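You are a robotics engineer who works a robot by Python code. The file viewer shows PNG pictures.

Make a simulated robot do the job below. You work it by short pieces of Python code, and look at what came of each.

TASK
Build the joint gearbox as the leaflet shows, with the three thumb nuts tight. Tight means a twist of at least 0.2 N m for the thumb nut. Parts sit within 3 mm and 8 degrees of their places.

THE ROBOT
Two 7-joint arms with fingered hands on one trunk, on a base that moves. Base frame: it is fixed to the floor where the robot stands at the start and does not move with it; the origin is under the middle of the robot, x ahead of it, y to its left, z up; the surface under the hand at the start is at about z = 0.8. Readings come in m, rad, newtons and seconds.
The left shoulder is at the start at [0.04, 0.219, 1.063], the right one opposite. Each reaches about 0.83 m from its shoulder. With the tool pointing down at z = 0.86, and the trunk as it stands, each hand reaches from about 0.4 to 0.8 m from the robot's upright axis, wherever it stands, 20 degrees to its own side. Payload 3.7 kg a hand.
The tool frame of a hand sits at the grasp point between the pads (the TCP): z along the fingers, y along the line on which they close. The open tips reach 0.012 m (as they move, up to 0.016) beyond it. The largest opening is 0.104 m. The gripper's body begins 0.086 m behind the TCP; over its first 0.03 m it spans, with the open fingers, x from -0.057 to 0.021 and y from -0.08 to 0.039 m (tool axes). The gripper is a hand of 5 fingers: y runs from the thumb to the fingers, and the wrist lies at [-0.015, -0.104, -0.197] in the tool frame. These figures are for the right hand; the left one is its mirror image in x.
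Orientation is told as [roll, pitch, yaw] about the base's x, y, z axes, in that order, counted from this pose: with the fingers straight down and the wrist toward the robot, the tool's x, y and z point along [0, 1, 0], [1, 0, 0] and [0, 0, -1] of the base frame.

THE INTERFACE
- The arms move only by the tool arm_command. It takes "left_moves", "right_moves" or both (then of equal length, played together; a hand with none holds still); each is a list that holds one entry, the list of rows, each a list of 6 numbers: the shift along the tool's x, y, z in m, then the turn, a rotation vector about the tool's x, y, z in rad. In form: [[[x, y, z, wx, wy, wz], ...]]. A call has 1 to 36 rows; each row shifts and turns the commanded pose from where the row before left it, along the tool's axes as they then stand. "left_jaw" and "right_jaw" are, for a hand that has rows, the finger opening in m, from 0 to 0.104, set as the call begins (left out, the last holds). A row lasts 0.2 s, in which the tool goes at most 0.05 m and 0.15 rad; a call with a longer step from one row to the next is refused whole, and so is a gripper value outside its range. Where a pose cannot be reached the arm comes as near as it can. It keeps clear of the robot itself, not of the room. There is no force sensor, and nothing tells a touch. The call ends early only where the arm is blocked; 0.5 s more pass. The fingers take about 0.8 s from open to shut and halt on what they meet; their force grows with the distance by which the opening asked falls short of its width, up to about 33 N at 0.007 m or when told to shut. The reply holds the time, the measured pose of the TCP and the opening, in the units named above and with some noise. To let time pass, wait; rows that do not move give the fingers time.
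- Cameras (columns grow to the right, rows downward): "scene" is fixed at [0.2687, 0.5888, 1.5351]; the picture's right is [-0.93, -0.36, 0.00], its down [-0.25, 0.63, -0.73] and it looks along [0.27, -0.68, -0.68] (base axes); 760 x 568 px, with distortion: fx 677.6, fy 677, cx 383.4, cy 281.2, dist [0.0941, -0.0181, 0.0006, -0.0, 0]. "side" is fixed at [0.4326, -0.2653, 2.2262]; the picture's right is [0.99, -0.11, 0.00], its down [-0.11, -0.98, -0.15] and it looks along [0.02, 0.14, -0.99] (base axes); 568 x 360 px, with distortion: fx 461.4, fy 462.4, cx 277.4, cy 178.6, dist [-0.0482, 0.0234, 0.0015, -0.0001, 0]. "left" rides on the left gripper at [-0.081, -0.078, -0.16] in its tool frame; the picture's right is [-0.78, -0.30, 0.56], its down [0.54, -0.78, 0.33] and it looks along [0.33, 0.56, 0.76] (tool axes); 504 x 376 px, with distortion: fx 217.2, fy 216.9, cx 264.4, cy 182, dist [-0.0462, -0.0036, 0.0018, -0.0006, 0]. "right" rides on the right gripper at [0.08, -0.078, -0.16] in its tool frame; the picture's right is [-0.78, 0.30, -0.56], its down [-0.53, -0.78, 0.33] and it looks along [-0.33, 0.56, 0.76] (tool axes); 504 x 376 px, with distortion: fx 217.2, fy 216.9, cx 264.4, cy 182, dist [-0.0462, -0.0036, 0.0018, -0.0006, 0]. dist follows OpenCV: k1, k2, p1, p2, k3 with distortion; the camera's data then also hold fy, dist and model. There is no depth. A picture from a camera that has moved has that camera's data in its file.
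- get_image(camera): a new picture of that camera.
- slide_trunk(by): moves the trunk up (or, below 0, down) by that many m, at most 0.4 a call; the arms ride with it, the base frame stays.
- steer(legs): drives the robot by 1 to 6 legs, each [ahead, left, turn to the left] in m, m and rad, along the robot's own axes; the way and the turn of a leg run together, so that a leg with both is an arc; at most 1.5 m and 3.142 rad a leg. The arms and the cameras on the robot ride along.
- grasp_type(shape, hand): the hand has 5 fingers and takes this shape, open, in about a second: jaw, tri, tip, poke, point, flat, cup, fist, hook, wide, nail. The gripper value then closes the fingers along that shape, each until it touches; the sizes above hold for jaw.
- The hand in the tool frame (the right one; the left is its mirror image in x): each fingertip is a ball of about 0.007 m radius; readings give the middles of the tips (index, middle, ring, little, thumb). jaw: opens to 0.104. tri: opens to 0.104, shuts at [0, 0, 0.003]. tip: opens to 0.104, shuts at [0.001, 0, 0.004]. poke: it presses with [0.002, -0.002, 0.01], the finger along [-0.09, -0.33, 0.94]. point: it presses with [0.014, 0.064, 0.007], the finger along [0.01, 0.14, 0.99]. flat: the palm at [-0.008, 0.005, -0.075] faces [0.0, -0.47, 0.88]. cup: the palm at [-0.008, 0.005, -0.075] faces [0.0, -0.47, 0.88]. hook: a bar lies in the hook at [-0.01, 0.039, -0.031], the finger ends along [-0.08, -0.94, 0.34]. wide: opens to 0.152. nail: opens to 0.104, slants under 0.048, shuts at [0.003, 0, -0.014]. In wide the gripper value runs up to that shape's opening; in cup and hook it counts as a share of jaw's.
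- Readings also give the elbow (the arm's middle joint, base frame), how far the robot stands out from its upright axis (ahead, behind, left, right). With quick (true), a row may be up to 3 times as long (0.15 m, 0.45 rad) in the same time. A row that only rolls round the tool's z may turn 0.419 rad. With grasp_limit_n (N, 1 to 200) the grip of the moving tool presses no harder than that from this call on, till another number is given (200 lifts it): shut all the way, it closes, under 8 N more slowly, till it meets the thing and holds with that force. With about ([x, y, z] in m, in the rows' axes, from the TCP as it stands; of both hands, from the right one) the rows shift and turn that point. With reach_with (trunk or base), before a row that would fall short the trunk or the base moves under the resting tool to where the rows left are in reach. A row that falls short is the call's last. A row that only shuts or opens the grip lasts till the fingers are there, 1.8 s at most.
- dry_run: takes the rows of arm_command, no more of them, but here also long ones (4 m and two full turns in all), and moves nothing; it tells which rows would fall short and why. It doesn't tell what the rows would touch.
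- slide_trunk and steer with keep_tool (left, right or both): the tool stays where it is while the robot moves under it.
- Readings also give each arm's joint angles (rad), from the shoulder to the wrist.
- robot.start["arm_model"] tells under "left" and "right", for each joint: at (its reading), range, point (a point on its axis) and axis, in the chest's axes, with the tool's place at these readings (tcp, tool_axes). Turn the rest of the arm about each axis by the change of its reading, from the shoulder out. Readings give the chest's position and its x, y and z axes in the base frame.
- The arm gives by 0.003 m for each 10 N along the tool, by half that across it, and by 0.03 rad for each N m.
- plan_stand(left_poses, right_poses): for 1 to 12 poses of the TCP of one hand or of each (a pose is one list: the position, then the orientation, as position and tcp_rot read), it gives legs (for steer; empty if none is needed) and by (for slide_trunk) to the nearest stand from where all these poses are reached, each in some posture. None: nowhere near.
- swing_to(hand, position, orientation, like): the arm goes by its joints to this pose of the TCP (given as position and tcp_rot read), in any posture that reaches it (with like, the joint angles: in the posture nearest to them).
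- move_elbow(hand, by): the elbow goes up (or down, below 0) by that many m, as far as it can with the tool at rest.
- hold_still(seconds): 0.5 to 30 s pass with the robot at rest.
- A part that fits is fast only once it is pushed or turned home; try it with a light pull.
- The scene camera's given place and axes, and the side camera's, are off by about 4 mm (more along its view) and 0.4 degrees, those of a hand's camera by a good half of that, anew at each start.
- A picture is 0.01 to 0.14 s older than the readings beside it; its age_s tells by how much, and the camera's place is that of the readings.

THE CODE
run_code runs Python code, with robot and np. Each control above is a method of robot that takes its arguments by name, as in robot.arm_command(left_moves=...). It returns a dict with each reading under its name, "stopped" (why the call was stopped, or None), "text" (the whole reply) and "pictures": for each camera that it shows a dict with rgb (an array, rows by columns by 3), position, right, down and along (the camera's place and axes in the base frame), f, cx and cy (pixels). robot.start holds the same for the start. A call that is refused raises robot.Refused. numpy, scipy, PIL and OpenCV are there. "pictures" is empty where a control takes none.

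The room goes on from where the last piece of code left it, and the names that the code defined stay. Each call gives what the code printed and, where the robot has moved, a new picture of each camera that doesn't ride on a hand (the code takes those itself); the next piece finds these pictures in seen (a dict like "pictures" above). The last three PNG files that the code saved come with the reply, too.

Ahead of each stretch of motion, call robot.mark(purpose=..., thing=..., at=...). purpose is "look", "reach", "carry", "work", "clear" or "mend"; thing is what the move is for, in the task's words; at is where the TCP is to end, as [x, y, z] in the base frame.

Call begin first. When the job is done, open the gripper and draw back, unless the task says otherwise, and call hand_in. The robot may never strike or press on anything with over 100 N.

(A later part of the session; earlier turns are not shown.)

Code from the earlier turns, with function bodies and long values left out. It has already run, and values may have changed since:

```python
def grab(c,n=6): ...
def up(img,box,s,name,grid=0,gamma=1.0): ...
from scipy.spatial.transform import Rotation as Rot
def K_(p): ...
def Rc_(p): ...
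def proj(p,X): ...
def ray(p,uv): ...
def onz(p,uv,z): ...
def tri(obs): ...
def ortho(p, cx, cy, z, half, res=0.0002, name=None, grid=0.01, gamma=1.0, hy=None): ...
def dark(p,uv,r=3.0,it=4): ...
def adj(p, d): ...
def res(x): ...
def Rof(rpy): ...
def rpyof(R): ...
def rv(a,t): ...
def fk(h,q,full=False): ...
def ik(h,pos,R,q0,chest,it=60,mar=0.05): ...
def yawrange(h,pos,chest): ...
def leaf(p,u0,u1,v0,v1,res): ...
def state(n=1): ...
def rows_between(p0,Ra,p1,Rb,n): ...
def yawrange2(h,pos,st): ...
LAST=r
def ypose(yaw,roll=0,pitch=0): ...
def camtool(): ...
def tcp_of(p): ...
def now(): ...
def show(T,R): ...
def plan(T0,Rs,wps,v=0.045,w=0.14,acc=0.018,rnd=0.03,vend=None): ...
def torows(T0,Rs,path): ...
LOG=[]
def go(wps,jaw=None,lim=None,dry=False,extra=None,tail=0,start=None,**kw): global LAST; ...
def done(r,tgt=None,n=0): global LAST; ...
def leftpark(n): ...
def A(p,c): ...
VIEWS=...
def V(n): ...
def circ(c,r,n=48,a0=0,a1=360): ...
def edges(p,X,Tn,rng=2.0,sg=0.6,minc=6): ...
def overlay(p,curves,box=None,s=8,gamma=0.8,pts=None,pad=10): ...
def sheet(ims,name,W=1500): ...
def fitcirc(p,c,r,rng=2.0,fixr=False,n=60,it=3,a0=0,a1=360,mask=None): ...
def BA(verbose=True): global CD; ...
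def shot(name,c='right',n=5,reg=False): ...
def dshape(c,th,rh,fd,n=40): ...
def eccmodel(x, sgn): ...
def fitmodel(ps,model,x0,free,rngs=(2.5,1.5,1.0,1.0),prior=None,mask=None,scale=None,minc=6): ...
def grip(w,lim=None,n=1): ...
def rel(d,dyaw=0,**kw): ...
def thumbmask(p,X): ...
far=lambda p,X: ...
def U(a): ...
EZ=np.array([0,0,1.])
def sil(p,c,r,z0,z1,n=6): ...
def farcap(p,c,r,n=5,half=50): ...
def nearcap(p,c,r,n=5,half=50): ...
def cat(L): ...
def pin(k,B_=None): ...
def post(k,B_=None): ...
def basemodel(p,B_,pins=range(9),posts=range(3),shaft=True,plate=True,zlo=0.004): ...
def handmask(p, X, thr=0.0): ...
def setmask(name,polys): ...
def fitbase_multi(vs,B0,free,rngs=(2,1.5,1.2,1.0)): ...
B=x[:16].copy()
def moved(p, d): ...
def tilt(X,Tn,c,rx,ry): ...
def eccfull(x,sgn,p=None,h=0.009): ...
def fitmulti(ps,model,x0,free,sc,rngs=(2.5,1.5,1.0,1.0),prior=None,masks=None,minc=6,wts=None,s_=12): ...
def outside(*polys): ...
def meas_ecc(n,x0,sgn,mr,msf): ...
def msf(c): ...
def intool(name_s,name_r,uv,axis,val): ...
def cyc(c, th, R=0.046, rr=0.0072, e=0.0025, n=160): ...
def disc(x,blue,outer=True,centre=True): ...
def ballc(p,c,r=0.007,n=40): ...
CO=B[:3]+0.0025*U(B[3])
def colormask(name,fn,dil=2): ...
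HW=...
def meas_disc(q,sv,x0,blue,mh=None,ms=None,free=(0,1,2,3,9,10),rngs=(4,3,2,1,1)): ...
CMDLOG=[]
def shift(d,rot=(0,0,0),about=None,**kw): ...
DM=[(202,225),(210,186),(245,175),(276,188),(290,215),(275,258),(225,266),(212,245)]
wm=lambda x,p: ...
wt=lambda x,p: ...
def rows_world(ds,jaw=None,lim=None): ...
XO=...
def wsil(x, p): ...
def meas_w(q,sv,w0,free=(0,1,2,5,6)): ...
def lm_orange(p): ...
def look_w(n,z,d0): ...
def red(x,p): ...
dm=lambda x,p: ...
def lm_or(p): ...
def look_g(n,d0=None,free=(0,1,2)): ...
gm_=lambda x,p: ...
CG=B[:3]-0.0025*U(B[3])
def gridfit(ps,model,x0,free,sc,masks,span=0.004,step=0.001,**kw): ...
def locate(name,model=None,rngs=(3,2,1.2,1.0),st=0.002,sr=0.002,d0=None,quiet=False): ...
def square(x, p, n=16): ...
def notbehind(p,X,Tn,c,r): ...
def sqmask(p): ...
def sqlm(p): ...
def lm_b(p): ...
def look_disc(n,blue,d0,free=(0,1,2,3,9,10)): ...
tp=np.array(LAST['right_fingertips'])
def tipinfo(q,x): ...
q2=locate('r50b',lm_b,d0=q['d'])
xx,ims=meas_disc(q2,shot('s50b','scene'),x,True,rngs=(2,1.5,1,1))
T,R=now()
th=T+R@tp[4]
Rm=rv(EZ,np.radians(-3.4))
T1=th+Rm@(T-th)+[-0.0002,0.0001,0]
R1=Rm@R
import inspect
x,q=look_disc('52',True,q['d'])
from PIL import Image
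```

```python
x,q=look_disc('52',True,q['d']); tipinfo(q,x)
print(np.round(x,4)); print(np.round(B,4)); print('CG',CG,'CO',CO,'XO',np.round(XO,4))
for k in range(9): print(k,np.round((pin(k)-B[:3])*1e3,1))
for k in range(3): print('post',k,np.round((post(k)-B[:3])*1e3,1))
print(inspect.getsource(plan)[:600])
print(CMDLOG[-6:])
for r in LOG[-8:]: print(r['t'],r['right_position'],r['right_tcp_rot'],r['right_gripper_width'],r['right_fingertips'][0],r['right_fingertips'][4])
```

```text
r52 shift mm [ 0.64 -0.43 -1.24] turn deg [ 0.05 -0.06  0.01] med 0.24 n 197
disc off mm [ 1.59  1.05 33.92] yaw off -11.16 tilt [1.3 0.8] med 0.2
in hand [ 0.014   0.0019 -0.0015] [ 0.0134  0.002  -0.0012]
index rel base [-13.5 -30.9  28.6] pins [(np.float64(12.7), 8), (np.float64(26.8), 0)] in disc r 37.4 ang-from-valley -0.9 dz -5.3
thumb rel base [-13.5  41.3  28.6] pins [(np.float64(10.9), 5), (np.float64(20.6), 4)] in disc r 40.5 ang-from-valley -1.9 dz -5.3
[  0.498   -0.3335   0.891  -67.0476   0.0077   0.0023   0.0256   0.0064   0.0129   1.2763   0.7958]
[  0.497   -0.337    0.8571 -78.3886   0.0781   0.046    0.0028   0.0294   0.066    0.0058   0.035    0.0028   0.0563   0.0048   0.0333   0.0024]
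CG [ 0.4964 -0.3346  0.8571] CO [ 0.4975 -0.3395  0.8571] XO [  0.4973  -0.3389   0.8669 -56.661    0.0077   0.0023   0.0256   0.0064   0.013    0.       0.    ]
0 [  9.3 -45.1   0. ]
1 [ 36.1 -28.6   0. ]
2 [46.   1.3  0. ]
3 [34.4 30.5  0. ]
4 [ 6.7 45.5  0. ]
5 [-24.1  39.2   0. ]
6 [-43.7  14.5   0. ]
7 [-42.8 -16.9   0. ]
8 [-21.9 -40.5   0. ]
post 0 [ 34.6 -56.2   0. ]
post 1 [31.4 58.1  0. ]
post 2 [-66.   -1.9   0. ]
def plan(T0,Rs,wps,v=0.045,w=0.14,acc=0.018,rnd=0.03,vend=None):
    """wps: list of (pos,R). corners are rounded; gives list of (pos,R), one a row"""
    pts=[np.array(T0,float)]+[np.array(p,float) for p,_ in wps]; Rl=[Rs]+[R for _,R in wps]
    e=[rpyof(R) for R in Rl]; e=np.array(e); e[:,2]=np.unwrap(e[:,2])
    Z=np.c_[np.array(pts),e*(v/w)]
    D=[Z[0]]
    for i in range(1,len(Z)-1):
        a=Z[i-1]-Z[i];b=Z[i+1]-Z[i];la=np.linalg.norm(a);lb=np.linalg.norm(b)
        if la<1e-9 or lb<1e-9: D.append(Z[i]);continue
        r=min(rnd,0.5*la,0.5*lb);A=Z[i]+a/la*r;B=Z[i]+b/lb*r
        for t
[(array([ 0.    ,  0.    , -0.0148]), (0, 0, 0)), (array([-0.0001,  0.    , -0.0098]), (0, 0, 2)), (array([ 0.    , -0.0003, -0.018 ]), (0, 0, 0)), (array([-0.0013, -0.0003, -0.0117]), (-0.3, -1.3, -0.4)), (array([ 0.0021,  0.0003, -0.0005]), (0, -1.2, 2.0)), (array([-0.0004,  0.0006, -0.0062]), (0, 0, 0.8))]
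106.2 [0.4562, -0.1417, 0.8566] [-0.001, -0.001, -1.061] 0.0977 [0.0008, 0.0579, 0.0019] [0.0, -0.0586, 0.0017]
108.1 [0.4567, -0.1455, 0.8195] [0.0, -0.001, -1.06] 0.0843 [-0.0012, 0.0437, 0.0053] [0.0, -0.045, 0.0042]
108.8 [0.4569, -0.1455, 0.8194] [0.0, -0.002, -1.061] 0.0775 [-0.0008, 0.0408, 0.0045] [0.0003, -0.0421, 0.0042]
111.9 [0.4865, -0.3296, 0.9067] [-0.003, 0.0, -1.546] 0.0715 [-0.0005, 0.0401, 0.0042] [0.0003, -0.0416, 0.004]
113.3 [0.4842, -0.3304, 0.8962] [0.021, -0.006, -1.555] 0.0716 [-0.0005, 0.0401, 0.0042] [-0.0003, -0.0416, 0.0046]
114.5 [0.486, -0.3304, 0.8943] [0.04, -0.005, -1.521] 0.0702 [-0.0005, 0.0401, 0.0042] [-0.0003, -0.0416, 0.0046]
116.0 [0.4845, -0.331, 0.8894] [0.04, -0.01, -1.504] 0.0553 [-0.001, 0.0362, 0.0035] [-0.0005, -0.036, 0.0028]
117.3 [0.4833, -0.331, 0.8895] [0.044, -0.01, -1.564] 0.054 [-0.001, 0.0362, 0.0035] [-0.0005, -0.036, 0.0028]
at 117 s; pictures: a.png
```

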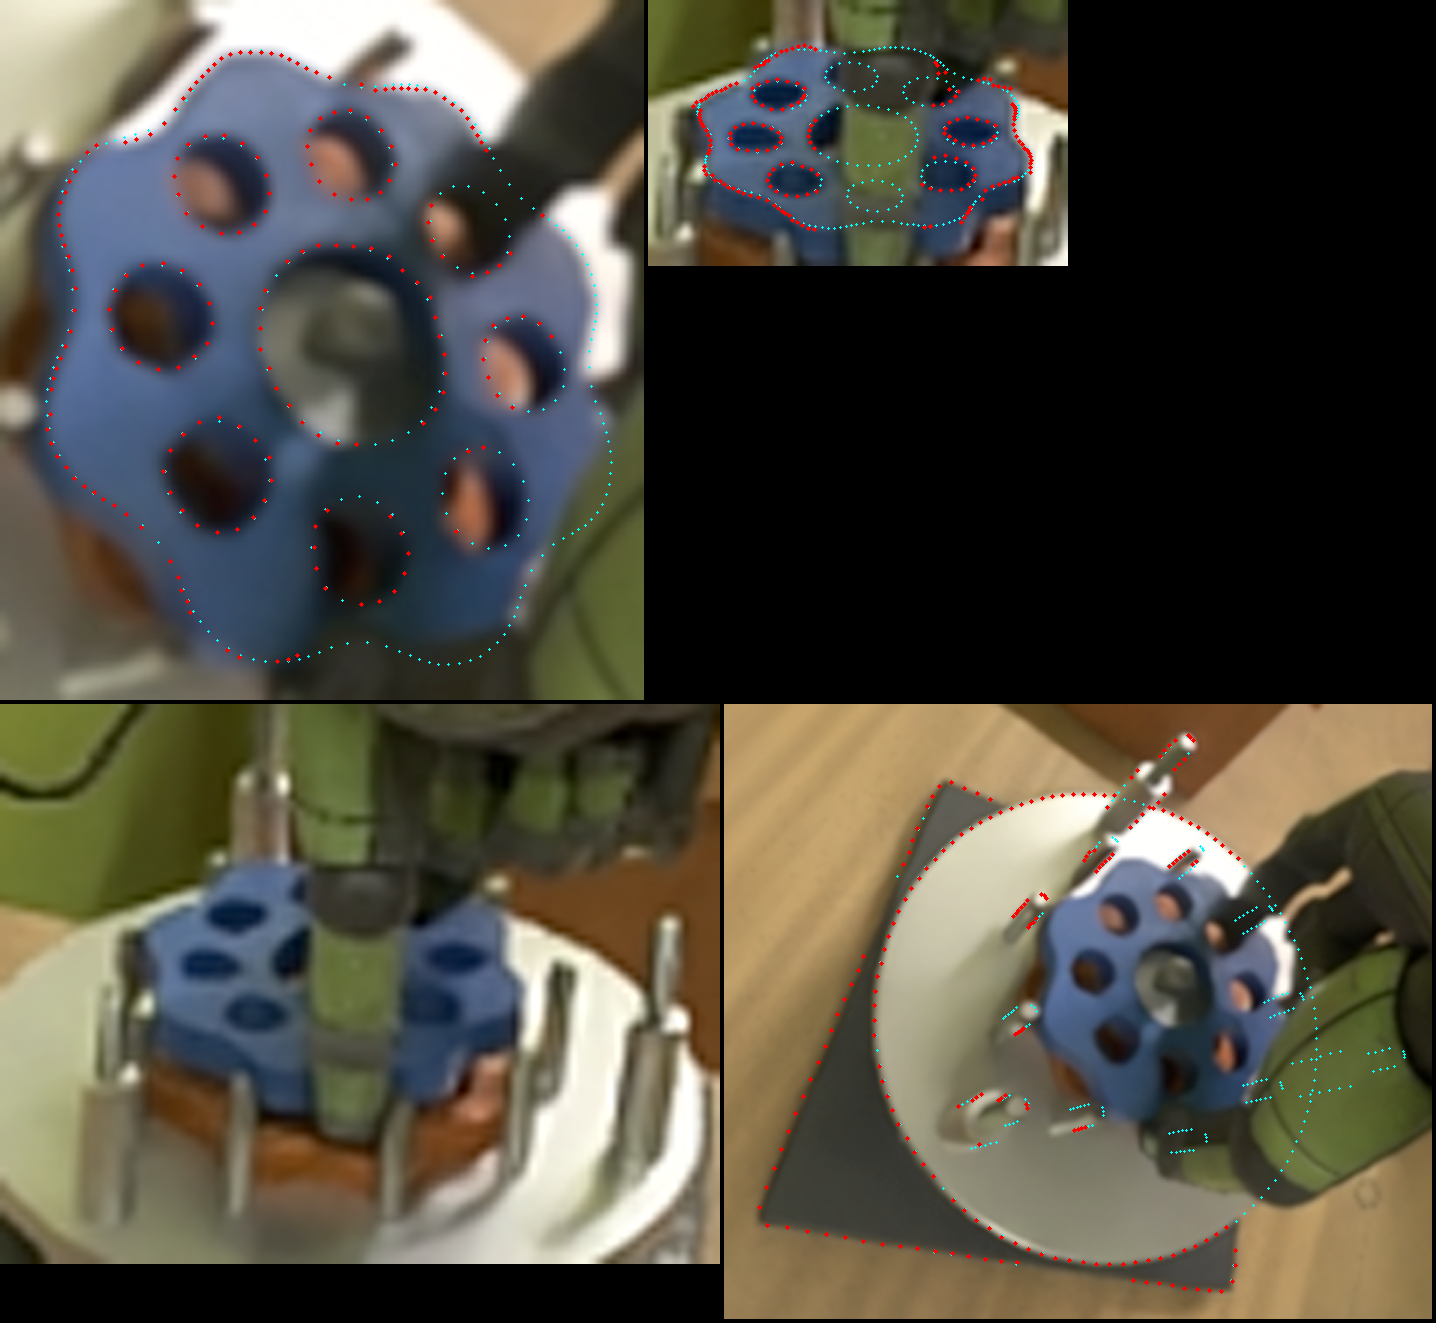

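```python
T,R=now();tp=np.array(LAST['right_fingertips']);th=T+R@tp[4]
robot.mark(purpose='mend',thing='blue disc',at=[float(v) for v in T+[0,0,0.001]])
Rm=rv([0,0,1],np.radians(-1.6))
T1=th+Rm@(T-th)+np.array([0.0005,-0.0002,0.004])
go([(T+[0,0,0.003],R),(T1,Rm@R)],v=0.003,acc=0.003,rnd=0.001,tail=1)
x,q=look_disc('53',True,q['d']); tipinfo(q,x)
```

```text
t 117.9 3 rows [ 0.4822 -0.3313  0.8927] rpy [  2.44  -0.61 -91.19] err mm [-0.7  0.2 -1.4] w 0.0544 stopped None j [2.199, 1.286, -2.211, 1.995, -1.911, 1.932, -0.784]
r53 shift mm [ 1.24 -0.69 -1.23] turn deg [ 0.07 -0.06  0.08] med 0.26 n 209
disc off mm [ 1.55  0.64 35.09] yaw off -13.07 tilt [1.3 4. ] med 0.17
in hand [ 0.0146  0.0016 -0.0001] [ 0.0134  0.002  -0.0012]
index rel base [-14.  -30.1  30.2] pins [(np.float64(13.0), 8), (np.float64(27.7), 0)] in disc r 36.5 ang-from-valley -0.4 dz -4.9
thumb rel base [-13.1  41.   31.2] pins [(np.float64(11.1), 5), (np.float64(20.3), 4)] in disc r 40.5 ang-from-valley -0.5 dz -3.9
at 118 s; pictures: scene, side, a.png
```

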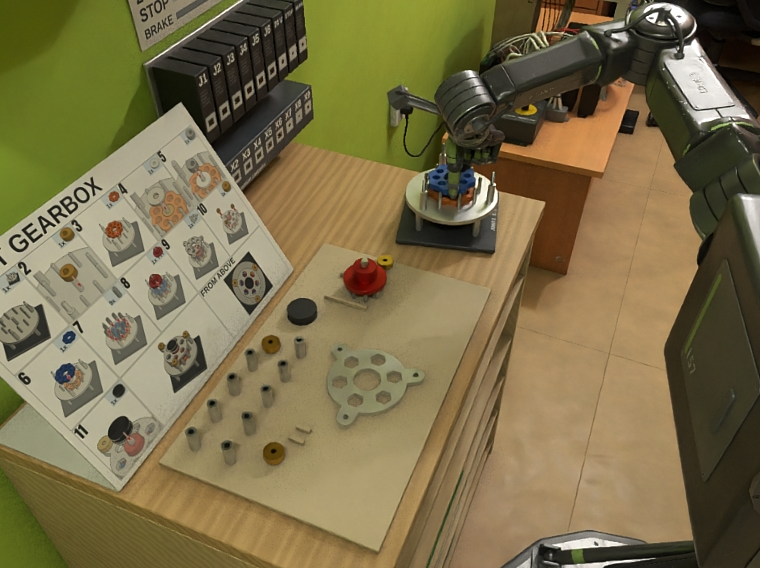

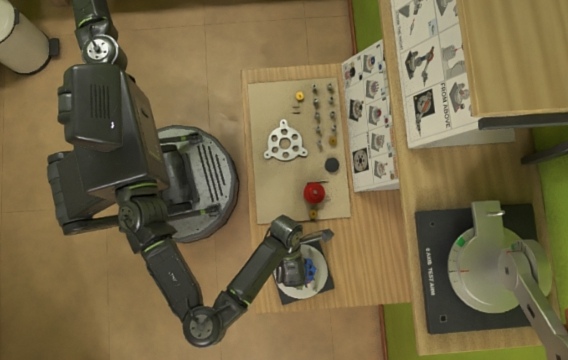

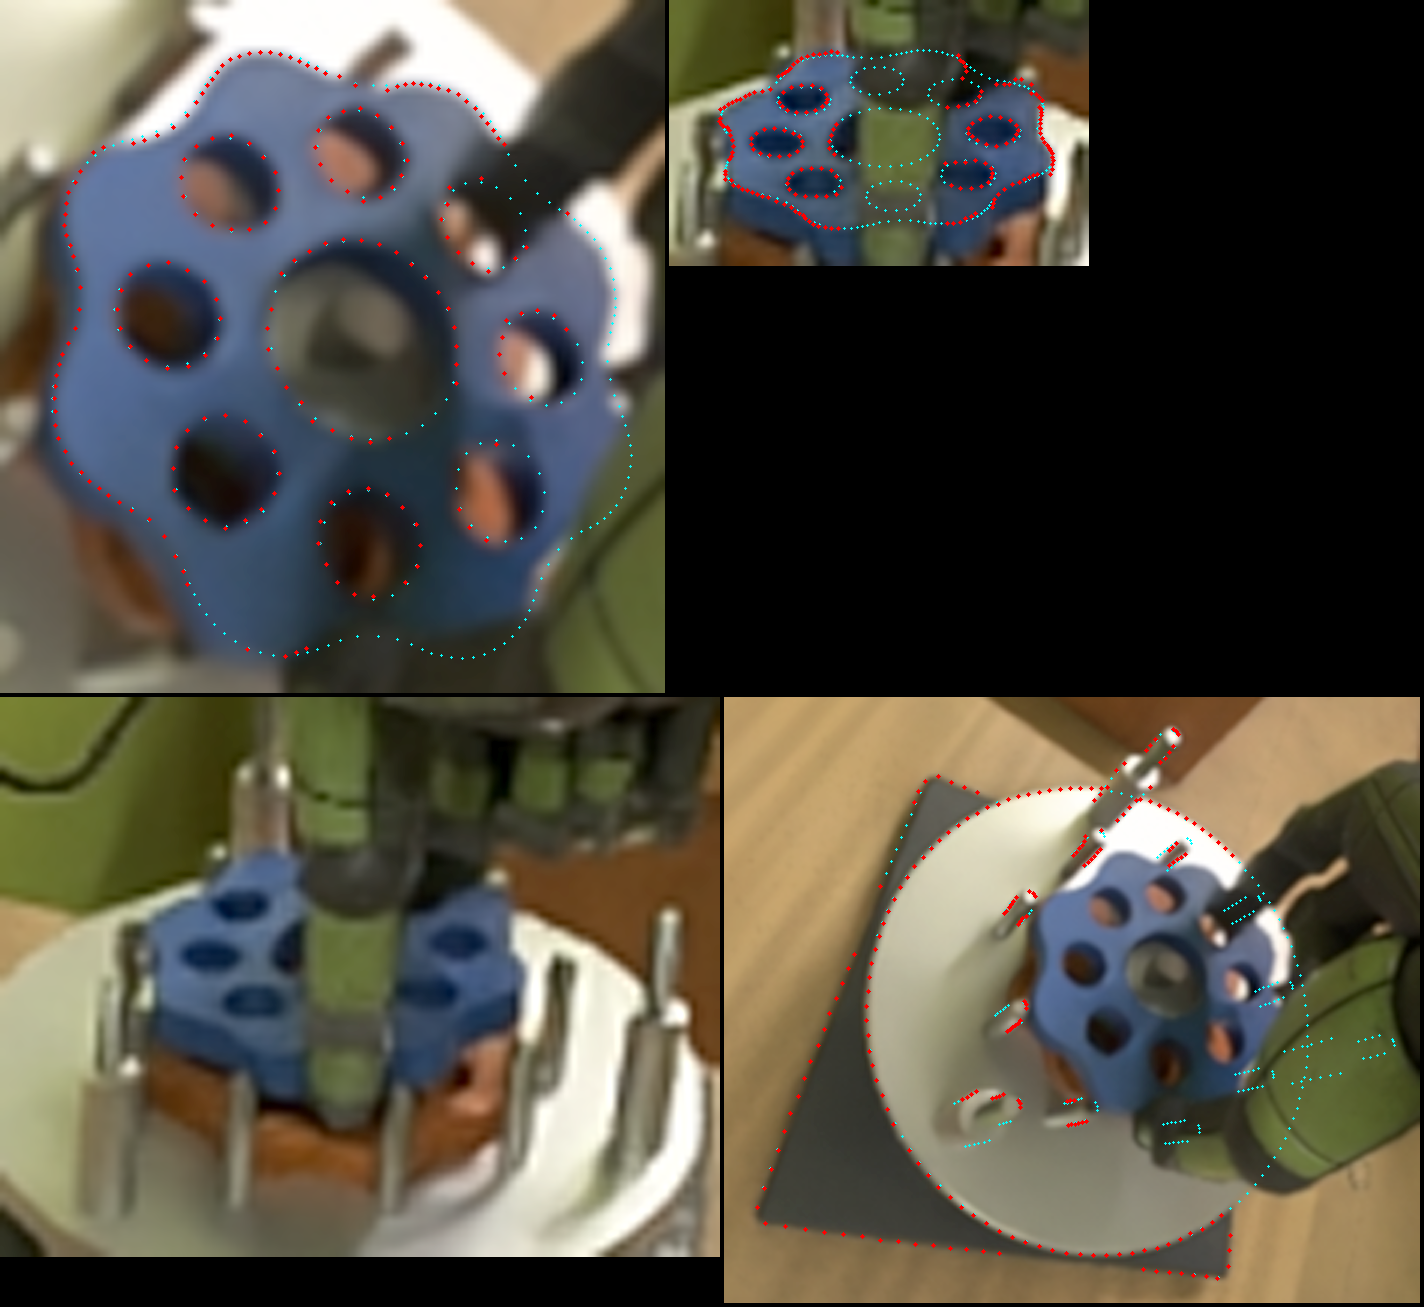

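```python
T,R=now();tp=np.array(LAST['right_fingertips']);th=T+R@tp[4]
Rm=rv([0,0,1],np.radians(-0.8))
T1=th+Rm@(T-th)+np.array([-0.0010,-0.0001,-0.0003])
go([(T1,Rm@R)],v=0.003,acc=0.003,rnd=0.001,tail=0)
INH=np.array([0.0146,0.0016,-0.0001])
x,q=look_disc('54',True,q['d']); tipinfo(q,x)
def botc(x):
    n=Rot.from_rotvec(np.radians([x[9],x[10],0])).as_matrix()@EZ; return x[:3]-0.0098*n
print('bottom',np.round((botc(x)-CG)*1e3,2))
```

```text
t 118.5 1 rows [ 0.4813 -0.3305  0.8923] rpy [  2.61  -0.42 -91.88] err mm [ 0.6  0.9 -0.1] w 0.0544 stopped None j [2.197, 1.288, -2.208, 2.0, -1.906, 1.937, -0.766]
r54 shift mm [ 1.22 -1.02 -0.84] turn deg [ 0.05 -0.05  0.04] med 0.24 n 207
disc off mm [ 1.06  0.72 35.08] yaw off -14.5 tilt [1.6 4.9] med 0.19
in hand [0.0151 0.0018 0.    ] [ 0.0146  0.0016 -0.0001]
index rel base [-15.4 -29.7  30. ] pins [(np.float64(12.6), 8), (np.float64(29.1), 0)] in disc r 36.5 ang-from-valley -0.5 dz -5.0
thumb rel base [-13.7  41.3  31.4] pins [(np.float64(10.7), 5), (np.float64(20.8), 4)] in disc r 40.7 ang-from-valley 0.8 dz -3.7
bottom [ 0.22  1.   25.32]
at 118 s; pictures: scene, side, a.png
```

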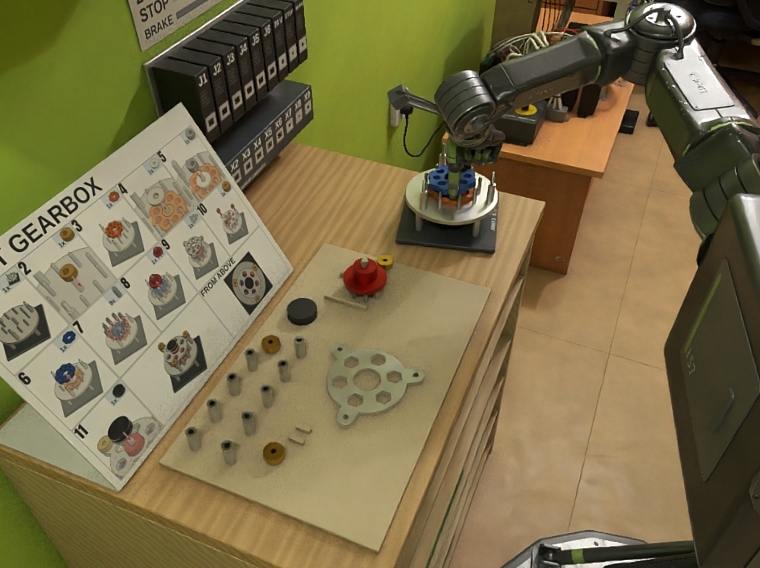

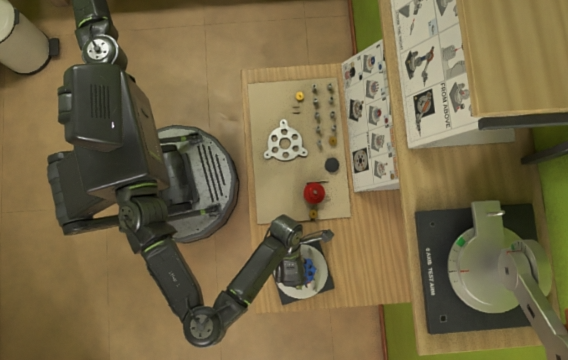

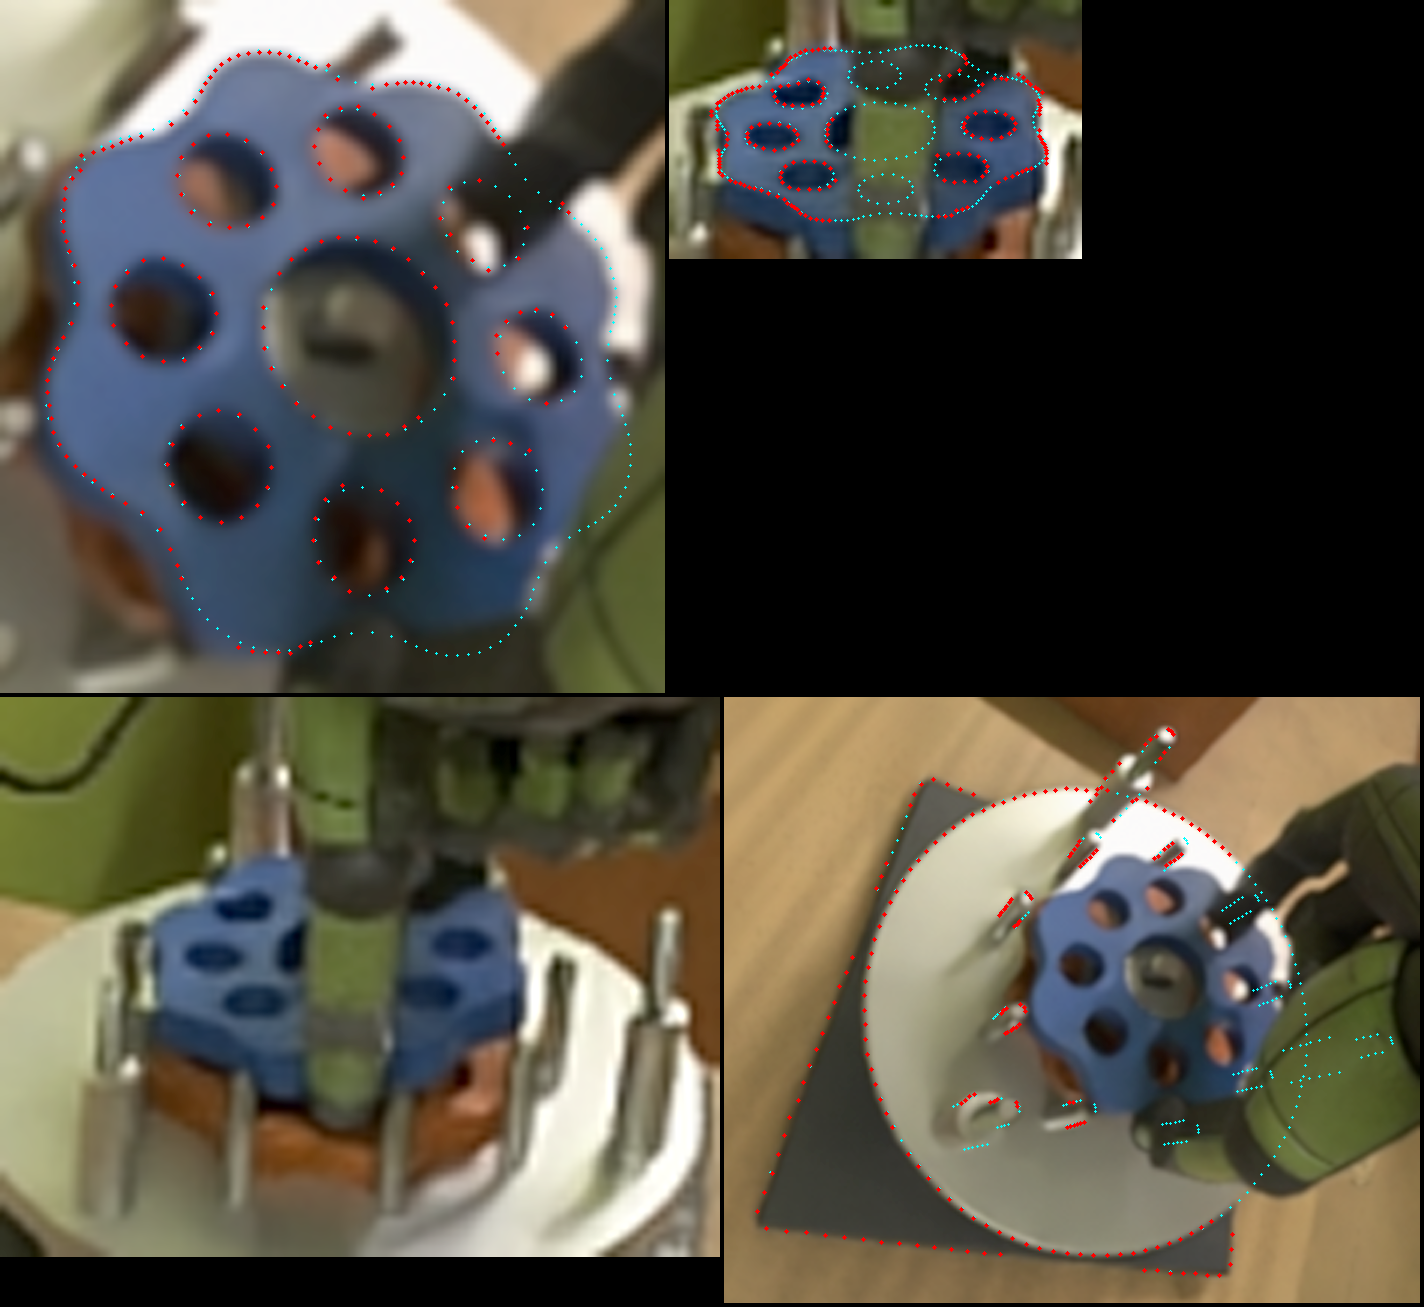

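```python
robot.mark(purpose='carry',thing='blue disc',at=[0.481,-0.331,0.886])
rows_world([(-0.0004,-0.0006,-0.0008),(-0.0002,0,-0.0017),(0,0,-0.002),(0,0,-0.002)])
INH=np.array([0.0151,0.0018,0.0])
x,q=look_disc('55',True,q['d']); tipinfo(q,x)
print('bottom',np.round((botc(x)-CG)*1e3,2))
```

```text
t 119.5 4 rows [ 0.4815 -0.3321  0.8888] rpy [  2.99  -0.49 -91.88] err mm [ 0.8 -1.   3. ] w 0.0545 stopped None j [2.187, 1.293, -2.211, 2.004, -1.918, 1.929, -0.759]
r55 shift mm [ 0.48  0.05 -0.61] turn deg [ 0.07 -0.05  0.01] med 0.27 n 210
disc off mm [ 0.39  0.12 33.99] yaw off -15.01 tilt [ 0.8 -1.2] med 0.21
in hand [ 0.0151  0.0019 -0.0021] [0.0151 0.0018 0.    ]
index rel base [-15.9 -30.1  26.8] pins [(np.float64(11.9), 8), (np.float64(29.3), 0)] in disc r 36.3 ang-from-valley 0.1 dz -7.1
thumb rel base [-14.2  40.9  28.1] pins [(np.float64(10.1), 5), (np.float64(21.4), 4)] in disc r 40.8 ang-from-valley 1.1 dz -5.9
bottom [ 0.6   0.27 24.2 ]
at 119 s; pictures: scene, side, a.png
```

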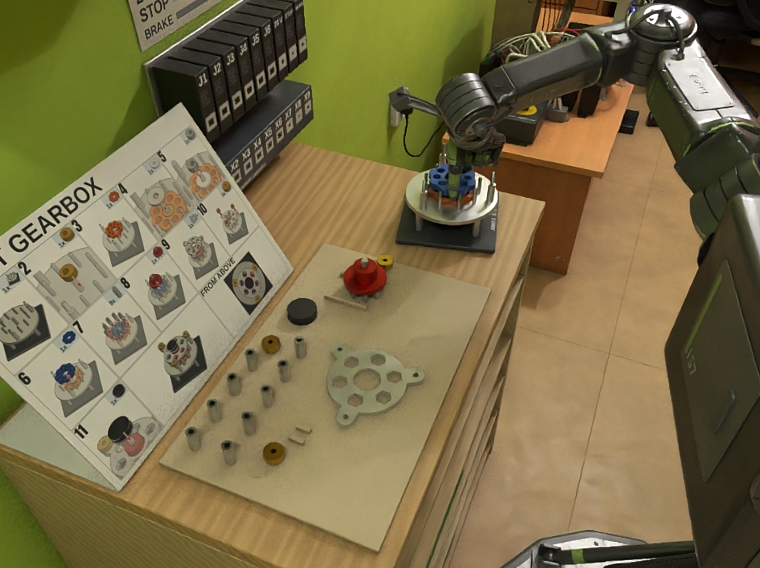

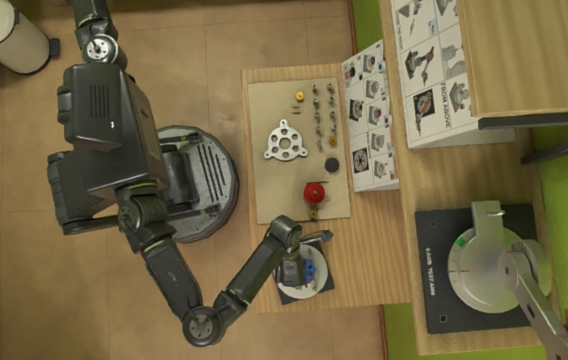

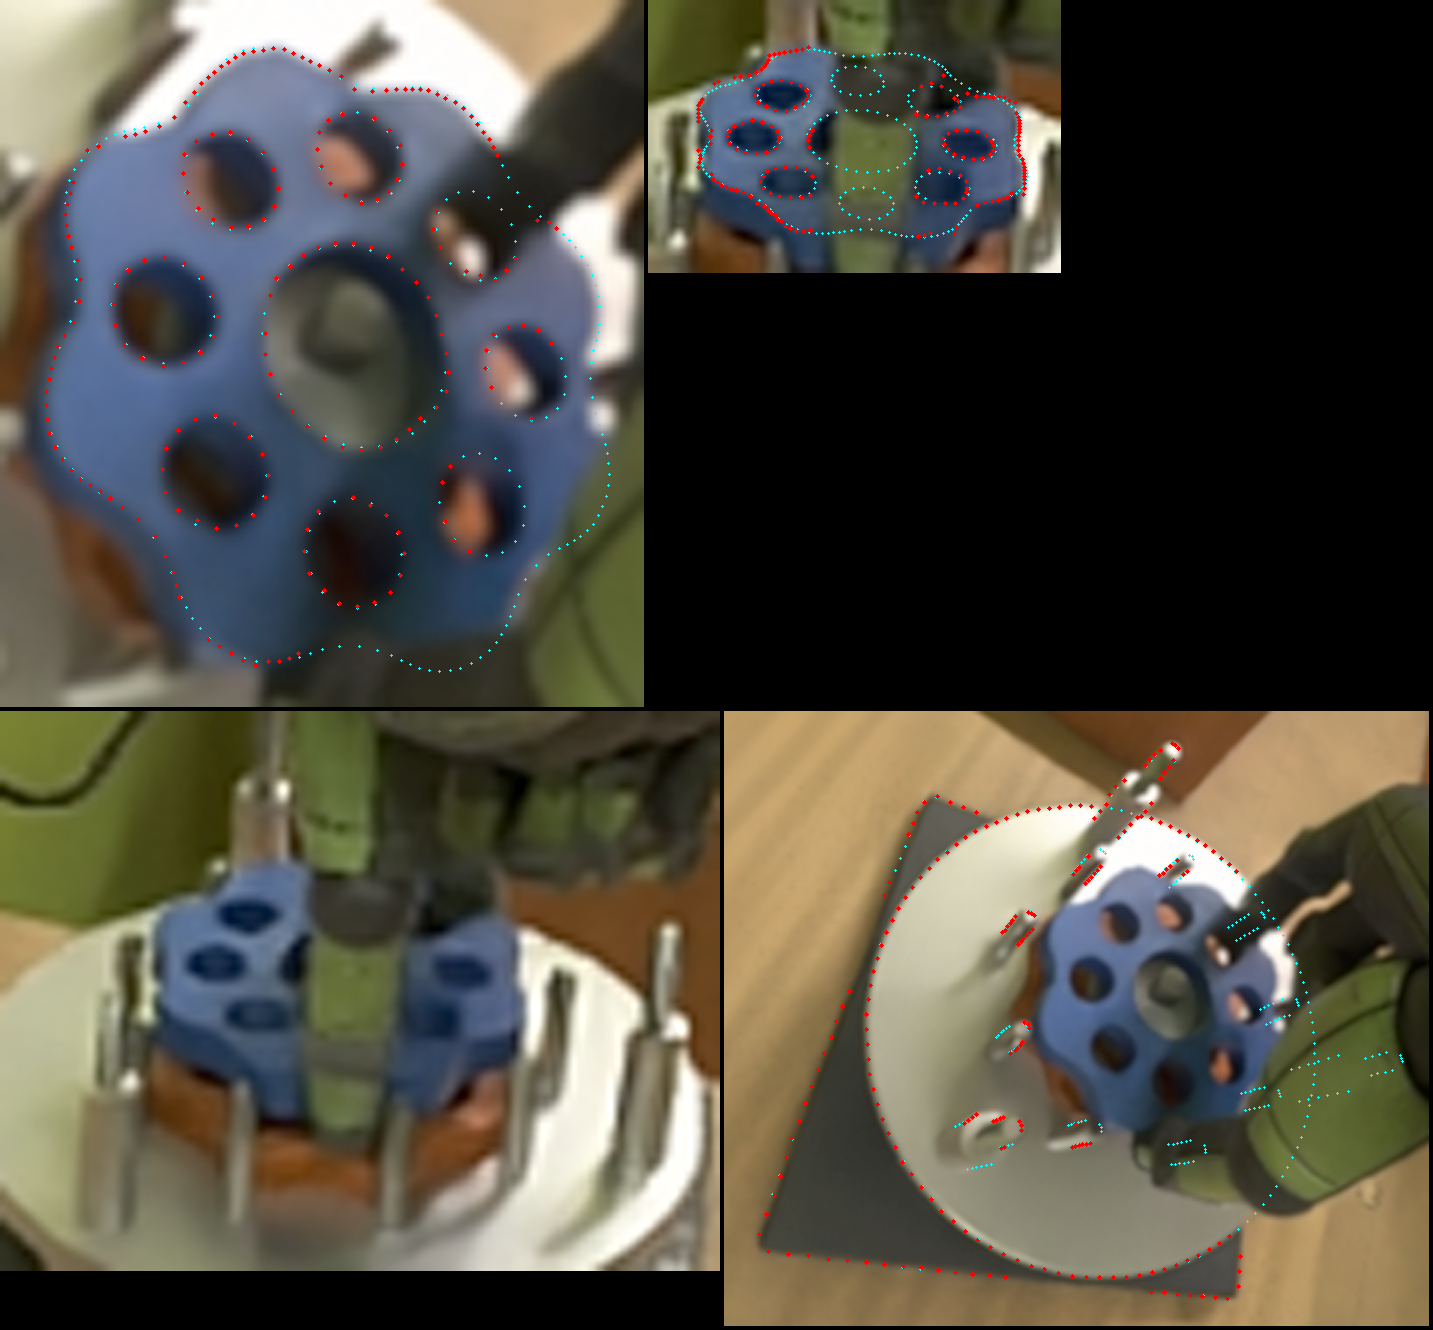

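```python
def holeview(q,x,name,s=22):
    c=proj(q,x[:3])[0];box=(int(c[0])-22,int(c[1])-20,int(c[0])+20,int(c[1])+26)
    n=Rot.from_rotvec(np.radians([x[9],x[10],0])).as_matrix()@EZ
    ht=tilt(*circ(x[:3],0.0129,60),x[:3],x[9],x[10])[0];hb=ht-0.0098*n
    ec=circ(CG+[0,0.00045,0.0241],0.0123,60)[0];sh=dshape(B[:3]+EZ*B[14],B[3]+180,B[13],B[15],24)[0]
    return [overlay(q,[],box,s,gamma=0.6),overlay(q,[hb,sh],box,s,gamma=0.6,pts=proj(q,ec))]
sheet(holeview(q,x,'55'),'a.png',1900)
print([k for k in VIEWS])
```

```text
['s0', 's2', 'd1', 'd2', 'l0', 'l1', 'r0', 'r1', 'r2', 'r3', 's3', 'r3b', 'r4', 's4', 'r5', 's5', 'r6', 's6', 'r7', 's7', 'r8', 's8', 'r9', 's9', 'r10', 's10', 'r11', 's11', 'd11', 'r11b', 'r12', 's12', 'r13', 's13', 'r14', 's14', 'r15', 's15', 'r16', 's16', 'r17', 's17', 'r18', 'r19', 's19', 'r20', 's20', 'r21', 's21', 'r22', 's22', 'r23', 's23', 'r24', 's24', 'd24', 'r25', 's25', 'r26', 's26', 'r27', 's27', 'r28', 's28', 'r29', 's29', 'r30', 's30', 'r31', 's31', 'r32', 's32', 'r33', 's33', 'r34', 's34', 'r35', 's35', 'r36', 's36', 'r37', 's37', 'd37', 'r38', 'r39', 'r40', 's40', 'r41', 's41', 'r42', 's42', 'r43', 's43', 'r44', 's44', 'r45', 'r45b', 's45', 'r46', 'r47', 's47', 'r48', 's48', 'r49', 's49', 'r50', 's50', 'r50b', 's50b', 'r51', 's51', 'r52', 's52', 'r53', 's53', 'r54', 's54', 'r55', 's55']
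at 119 s; pictures: a.png
```

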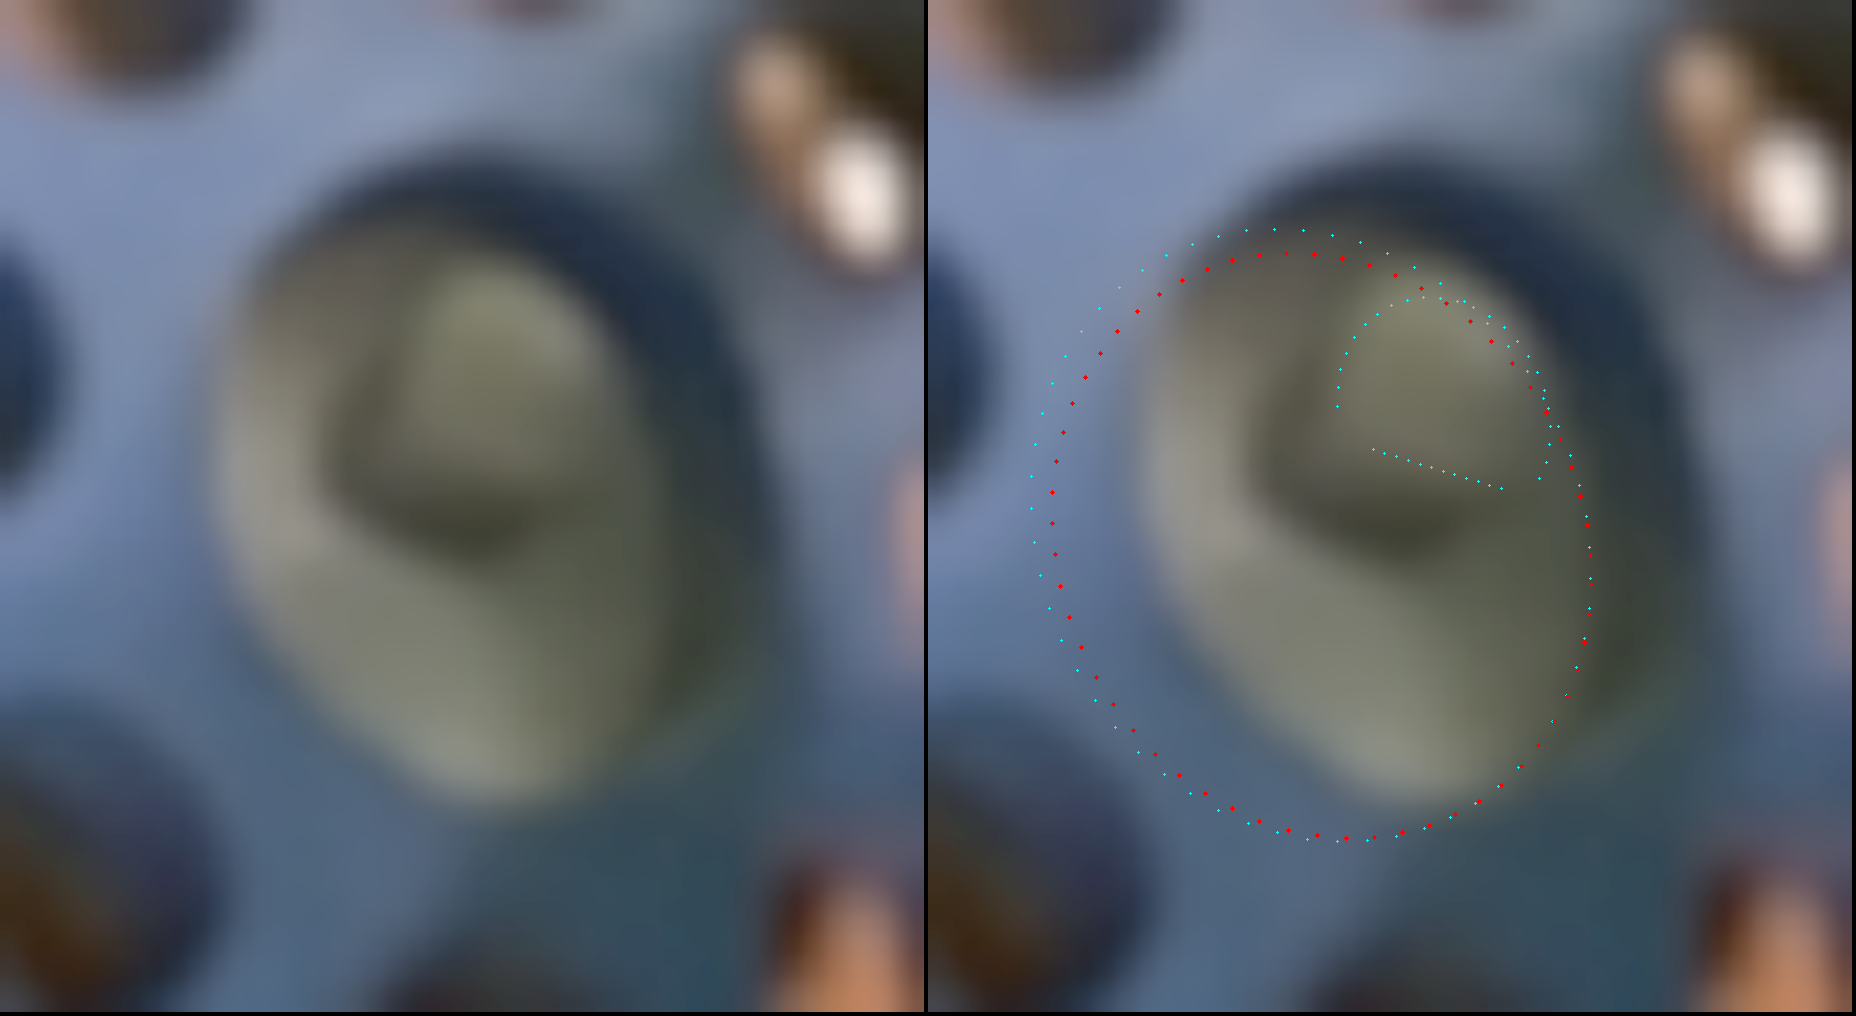

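```python
T,R=now();tp=np.array(LAST['right_fingertips']);th=T+R@tp[4]
robot.mark(purpose='mend',thing='blue disc',at=[0.480,-0.332,0.887])
Rm=rv([0,0,1],np.radians(-0.8))
T1=th+Rm@(T-th)+np.array([-0.0014,-0.0001,0.0017])
go([(T+[0,0,0.002],R),(T1,Rm@R)],v=0.0012,acc=0.0012,rnd=0.0005,tail=1)
INH=np.array([0.0151,0.0019,-0.001])
x,q=look_disc('56',True,q['d']); tipinfo(q,x)
print('bottom',np.round((botc(x)-CG)*1e3,2))
```

```text
t 120.5 5 rows [ 0.4796 -0.3318  0.8899] rpy [  2.87  -0.45 -92.68] err mm [ 0.   0.4 -0.6] w 0.0545 stopped None j [2.189, 1.293, -2.208, 2.004, -1.909, 1.936, -0.749]
r56 shift mm [ 1.33 -0.11 -1.39] turn deg [ 0.07 -0.04  0.05] med 0.28 n 217
disc off mm [ 0.    0.33 34.41] yaw off -15.93 tilt [ 1.2 -2.4] med 0.2
in hand [ 0.0158  0.0016 -0.0022] [ 0.0151  0.0019 -0.001 ]
index rel base [-17.6 -29.5  27.8] pins [(np.float64(11.8), 8), (np.float64(28.1), 7)] in disc r 36.5 ang-from-valley -1.1 dz -6.6
thumb rel base [-14.3  41.3  28.2] pins [(np.float64(10.0), 5), (np.float64(21.5), 4)] in disc r 40.9 ang-from-valley 1.6 dz -6.3
bottom [ 0.41  0.53 24.62]
at 121 s; pictures: scene, side, a.png
```

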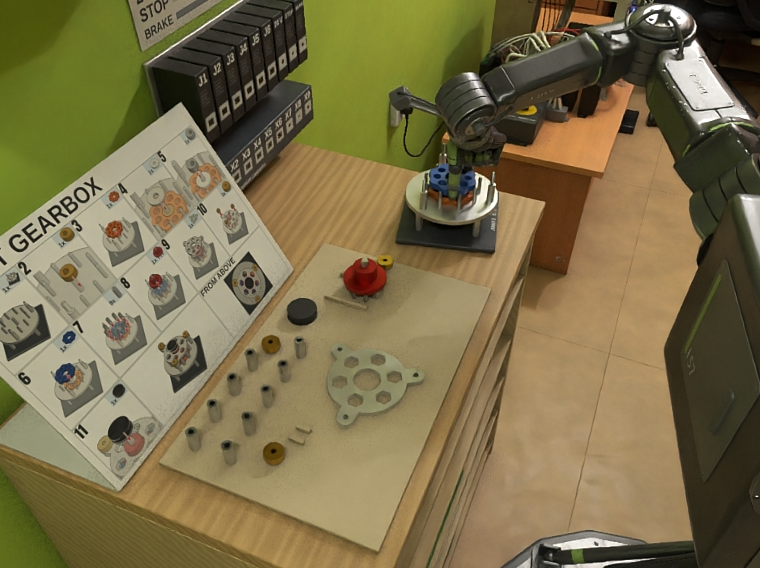

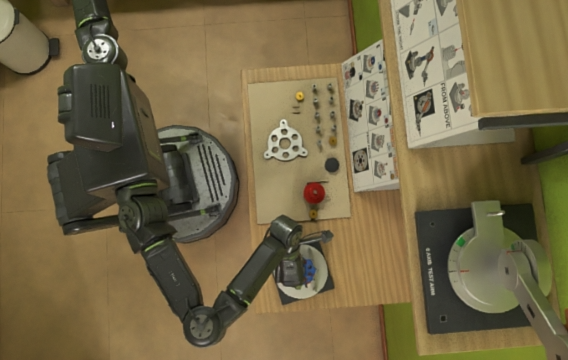

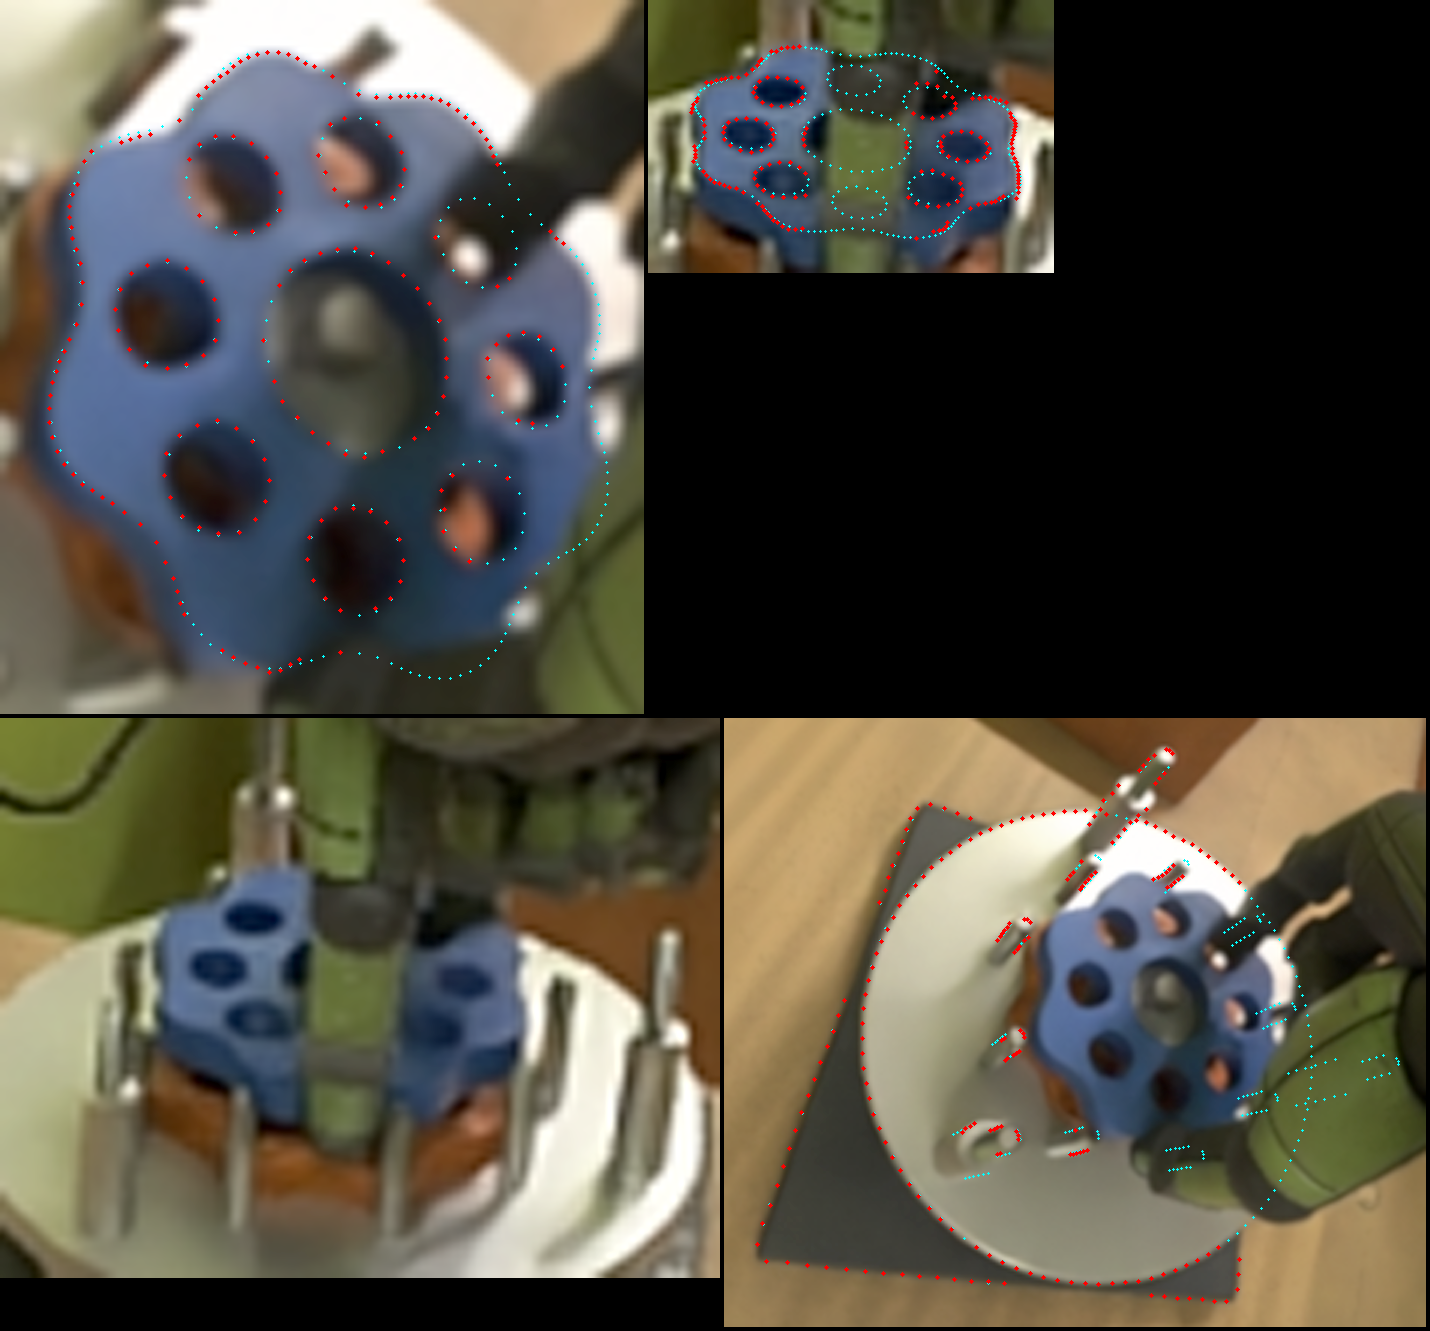

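```python
def pingap(x):
    X=disc(x,True,centre=False)[0][8*16:]
    return [round((np.linalg.norm((X-pin(k))[:,:2],axis=1).min()-0.0025)*1e3,1) for k in range(9)]
print(pingap(x))
T,R=now();c=x[:3]-q['d'][:3]
Rz=rv([0,0,1],np.radians(-2.5));Ry=rv([0,1,0],np.radians(3.5))
T1=c+Rz@(T-c)+np.array([0.0003,0.0,0.0014])
go([(T1,Ry@Rz@R)],v=0.002,acc=0.002,w=0.04,rnd=0.0005,tail=0)
x[10]=3;x[3]-=2.5
INH=np.array([0.0158,0.0016,-0.0015])
x,q=look_disc('57',True,q['d']); tipinfo(q,x)
print('bottom',np.round((botc(x)-CG)*1e3,2),pingap(x))
```

```text
[np.float64(8.3), np.float64(5.9), np.float64(3.5), np.float64(1.6), np.float64(0.6), np.float64(1.1), np.float64(3.1), np.float64(6.2), np.float64(9.6)]
t 121.5 2 rows [ 0.4804 -0.3312  0.8895] rpy [ -0.82  -0.81 -95.21] err mm [ 0.4 -0.1 -1.8] w 0.0545 stopped None j [2.166, 1.241, -2.204, 1.934, -1.843, 1.962, -0.745]
r57 shift mm [ 0.95 -0.06 -1.55] turn deg [ 0.02 -0.02 -0.05] med 0.25 n 208
disc off mm [ 0.42  0.35 30.92] yaw off -17.98 tilt [1.5 7. ] med 0.2
in hand [ 0.0157  0.0015 -0.0003] [ 0.0158  0.0016 -0.0015]
index rel base [-18.9 -28.7  27.4] pins [(np.float64(12.1), 8), (np.float64(26.6), 7)] in disc r 36.7 ang-from-valley -2.0 dz -3.5
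thumb rel base [-13.1  41.6  26.8] pins [(np.float64(11.3), 5), (np.float64(20.2), 4)] in disc r 40.9 ang-from-valley 2.4 dz -4.1
bottom [-0.77  0.61 21.19] [np.float64(8.8), np.float64(6.2), np.float64(3.5), np.float64(1.3), np.float64(0.3), np.float64(1.0), np.float64(3.2), np.float64(6.2), np.float64(9.3)]
at 121 s; pictures: scene, side, a.png
```

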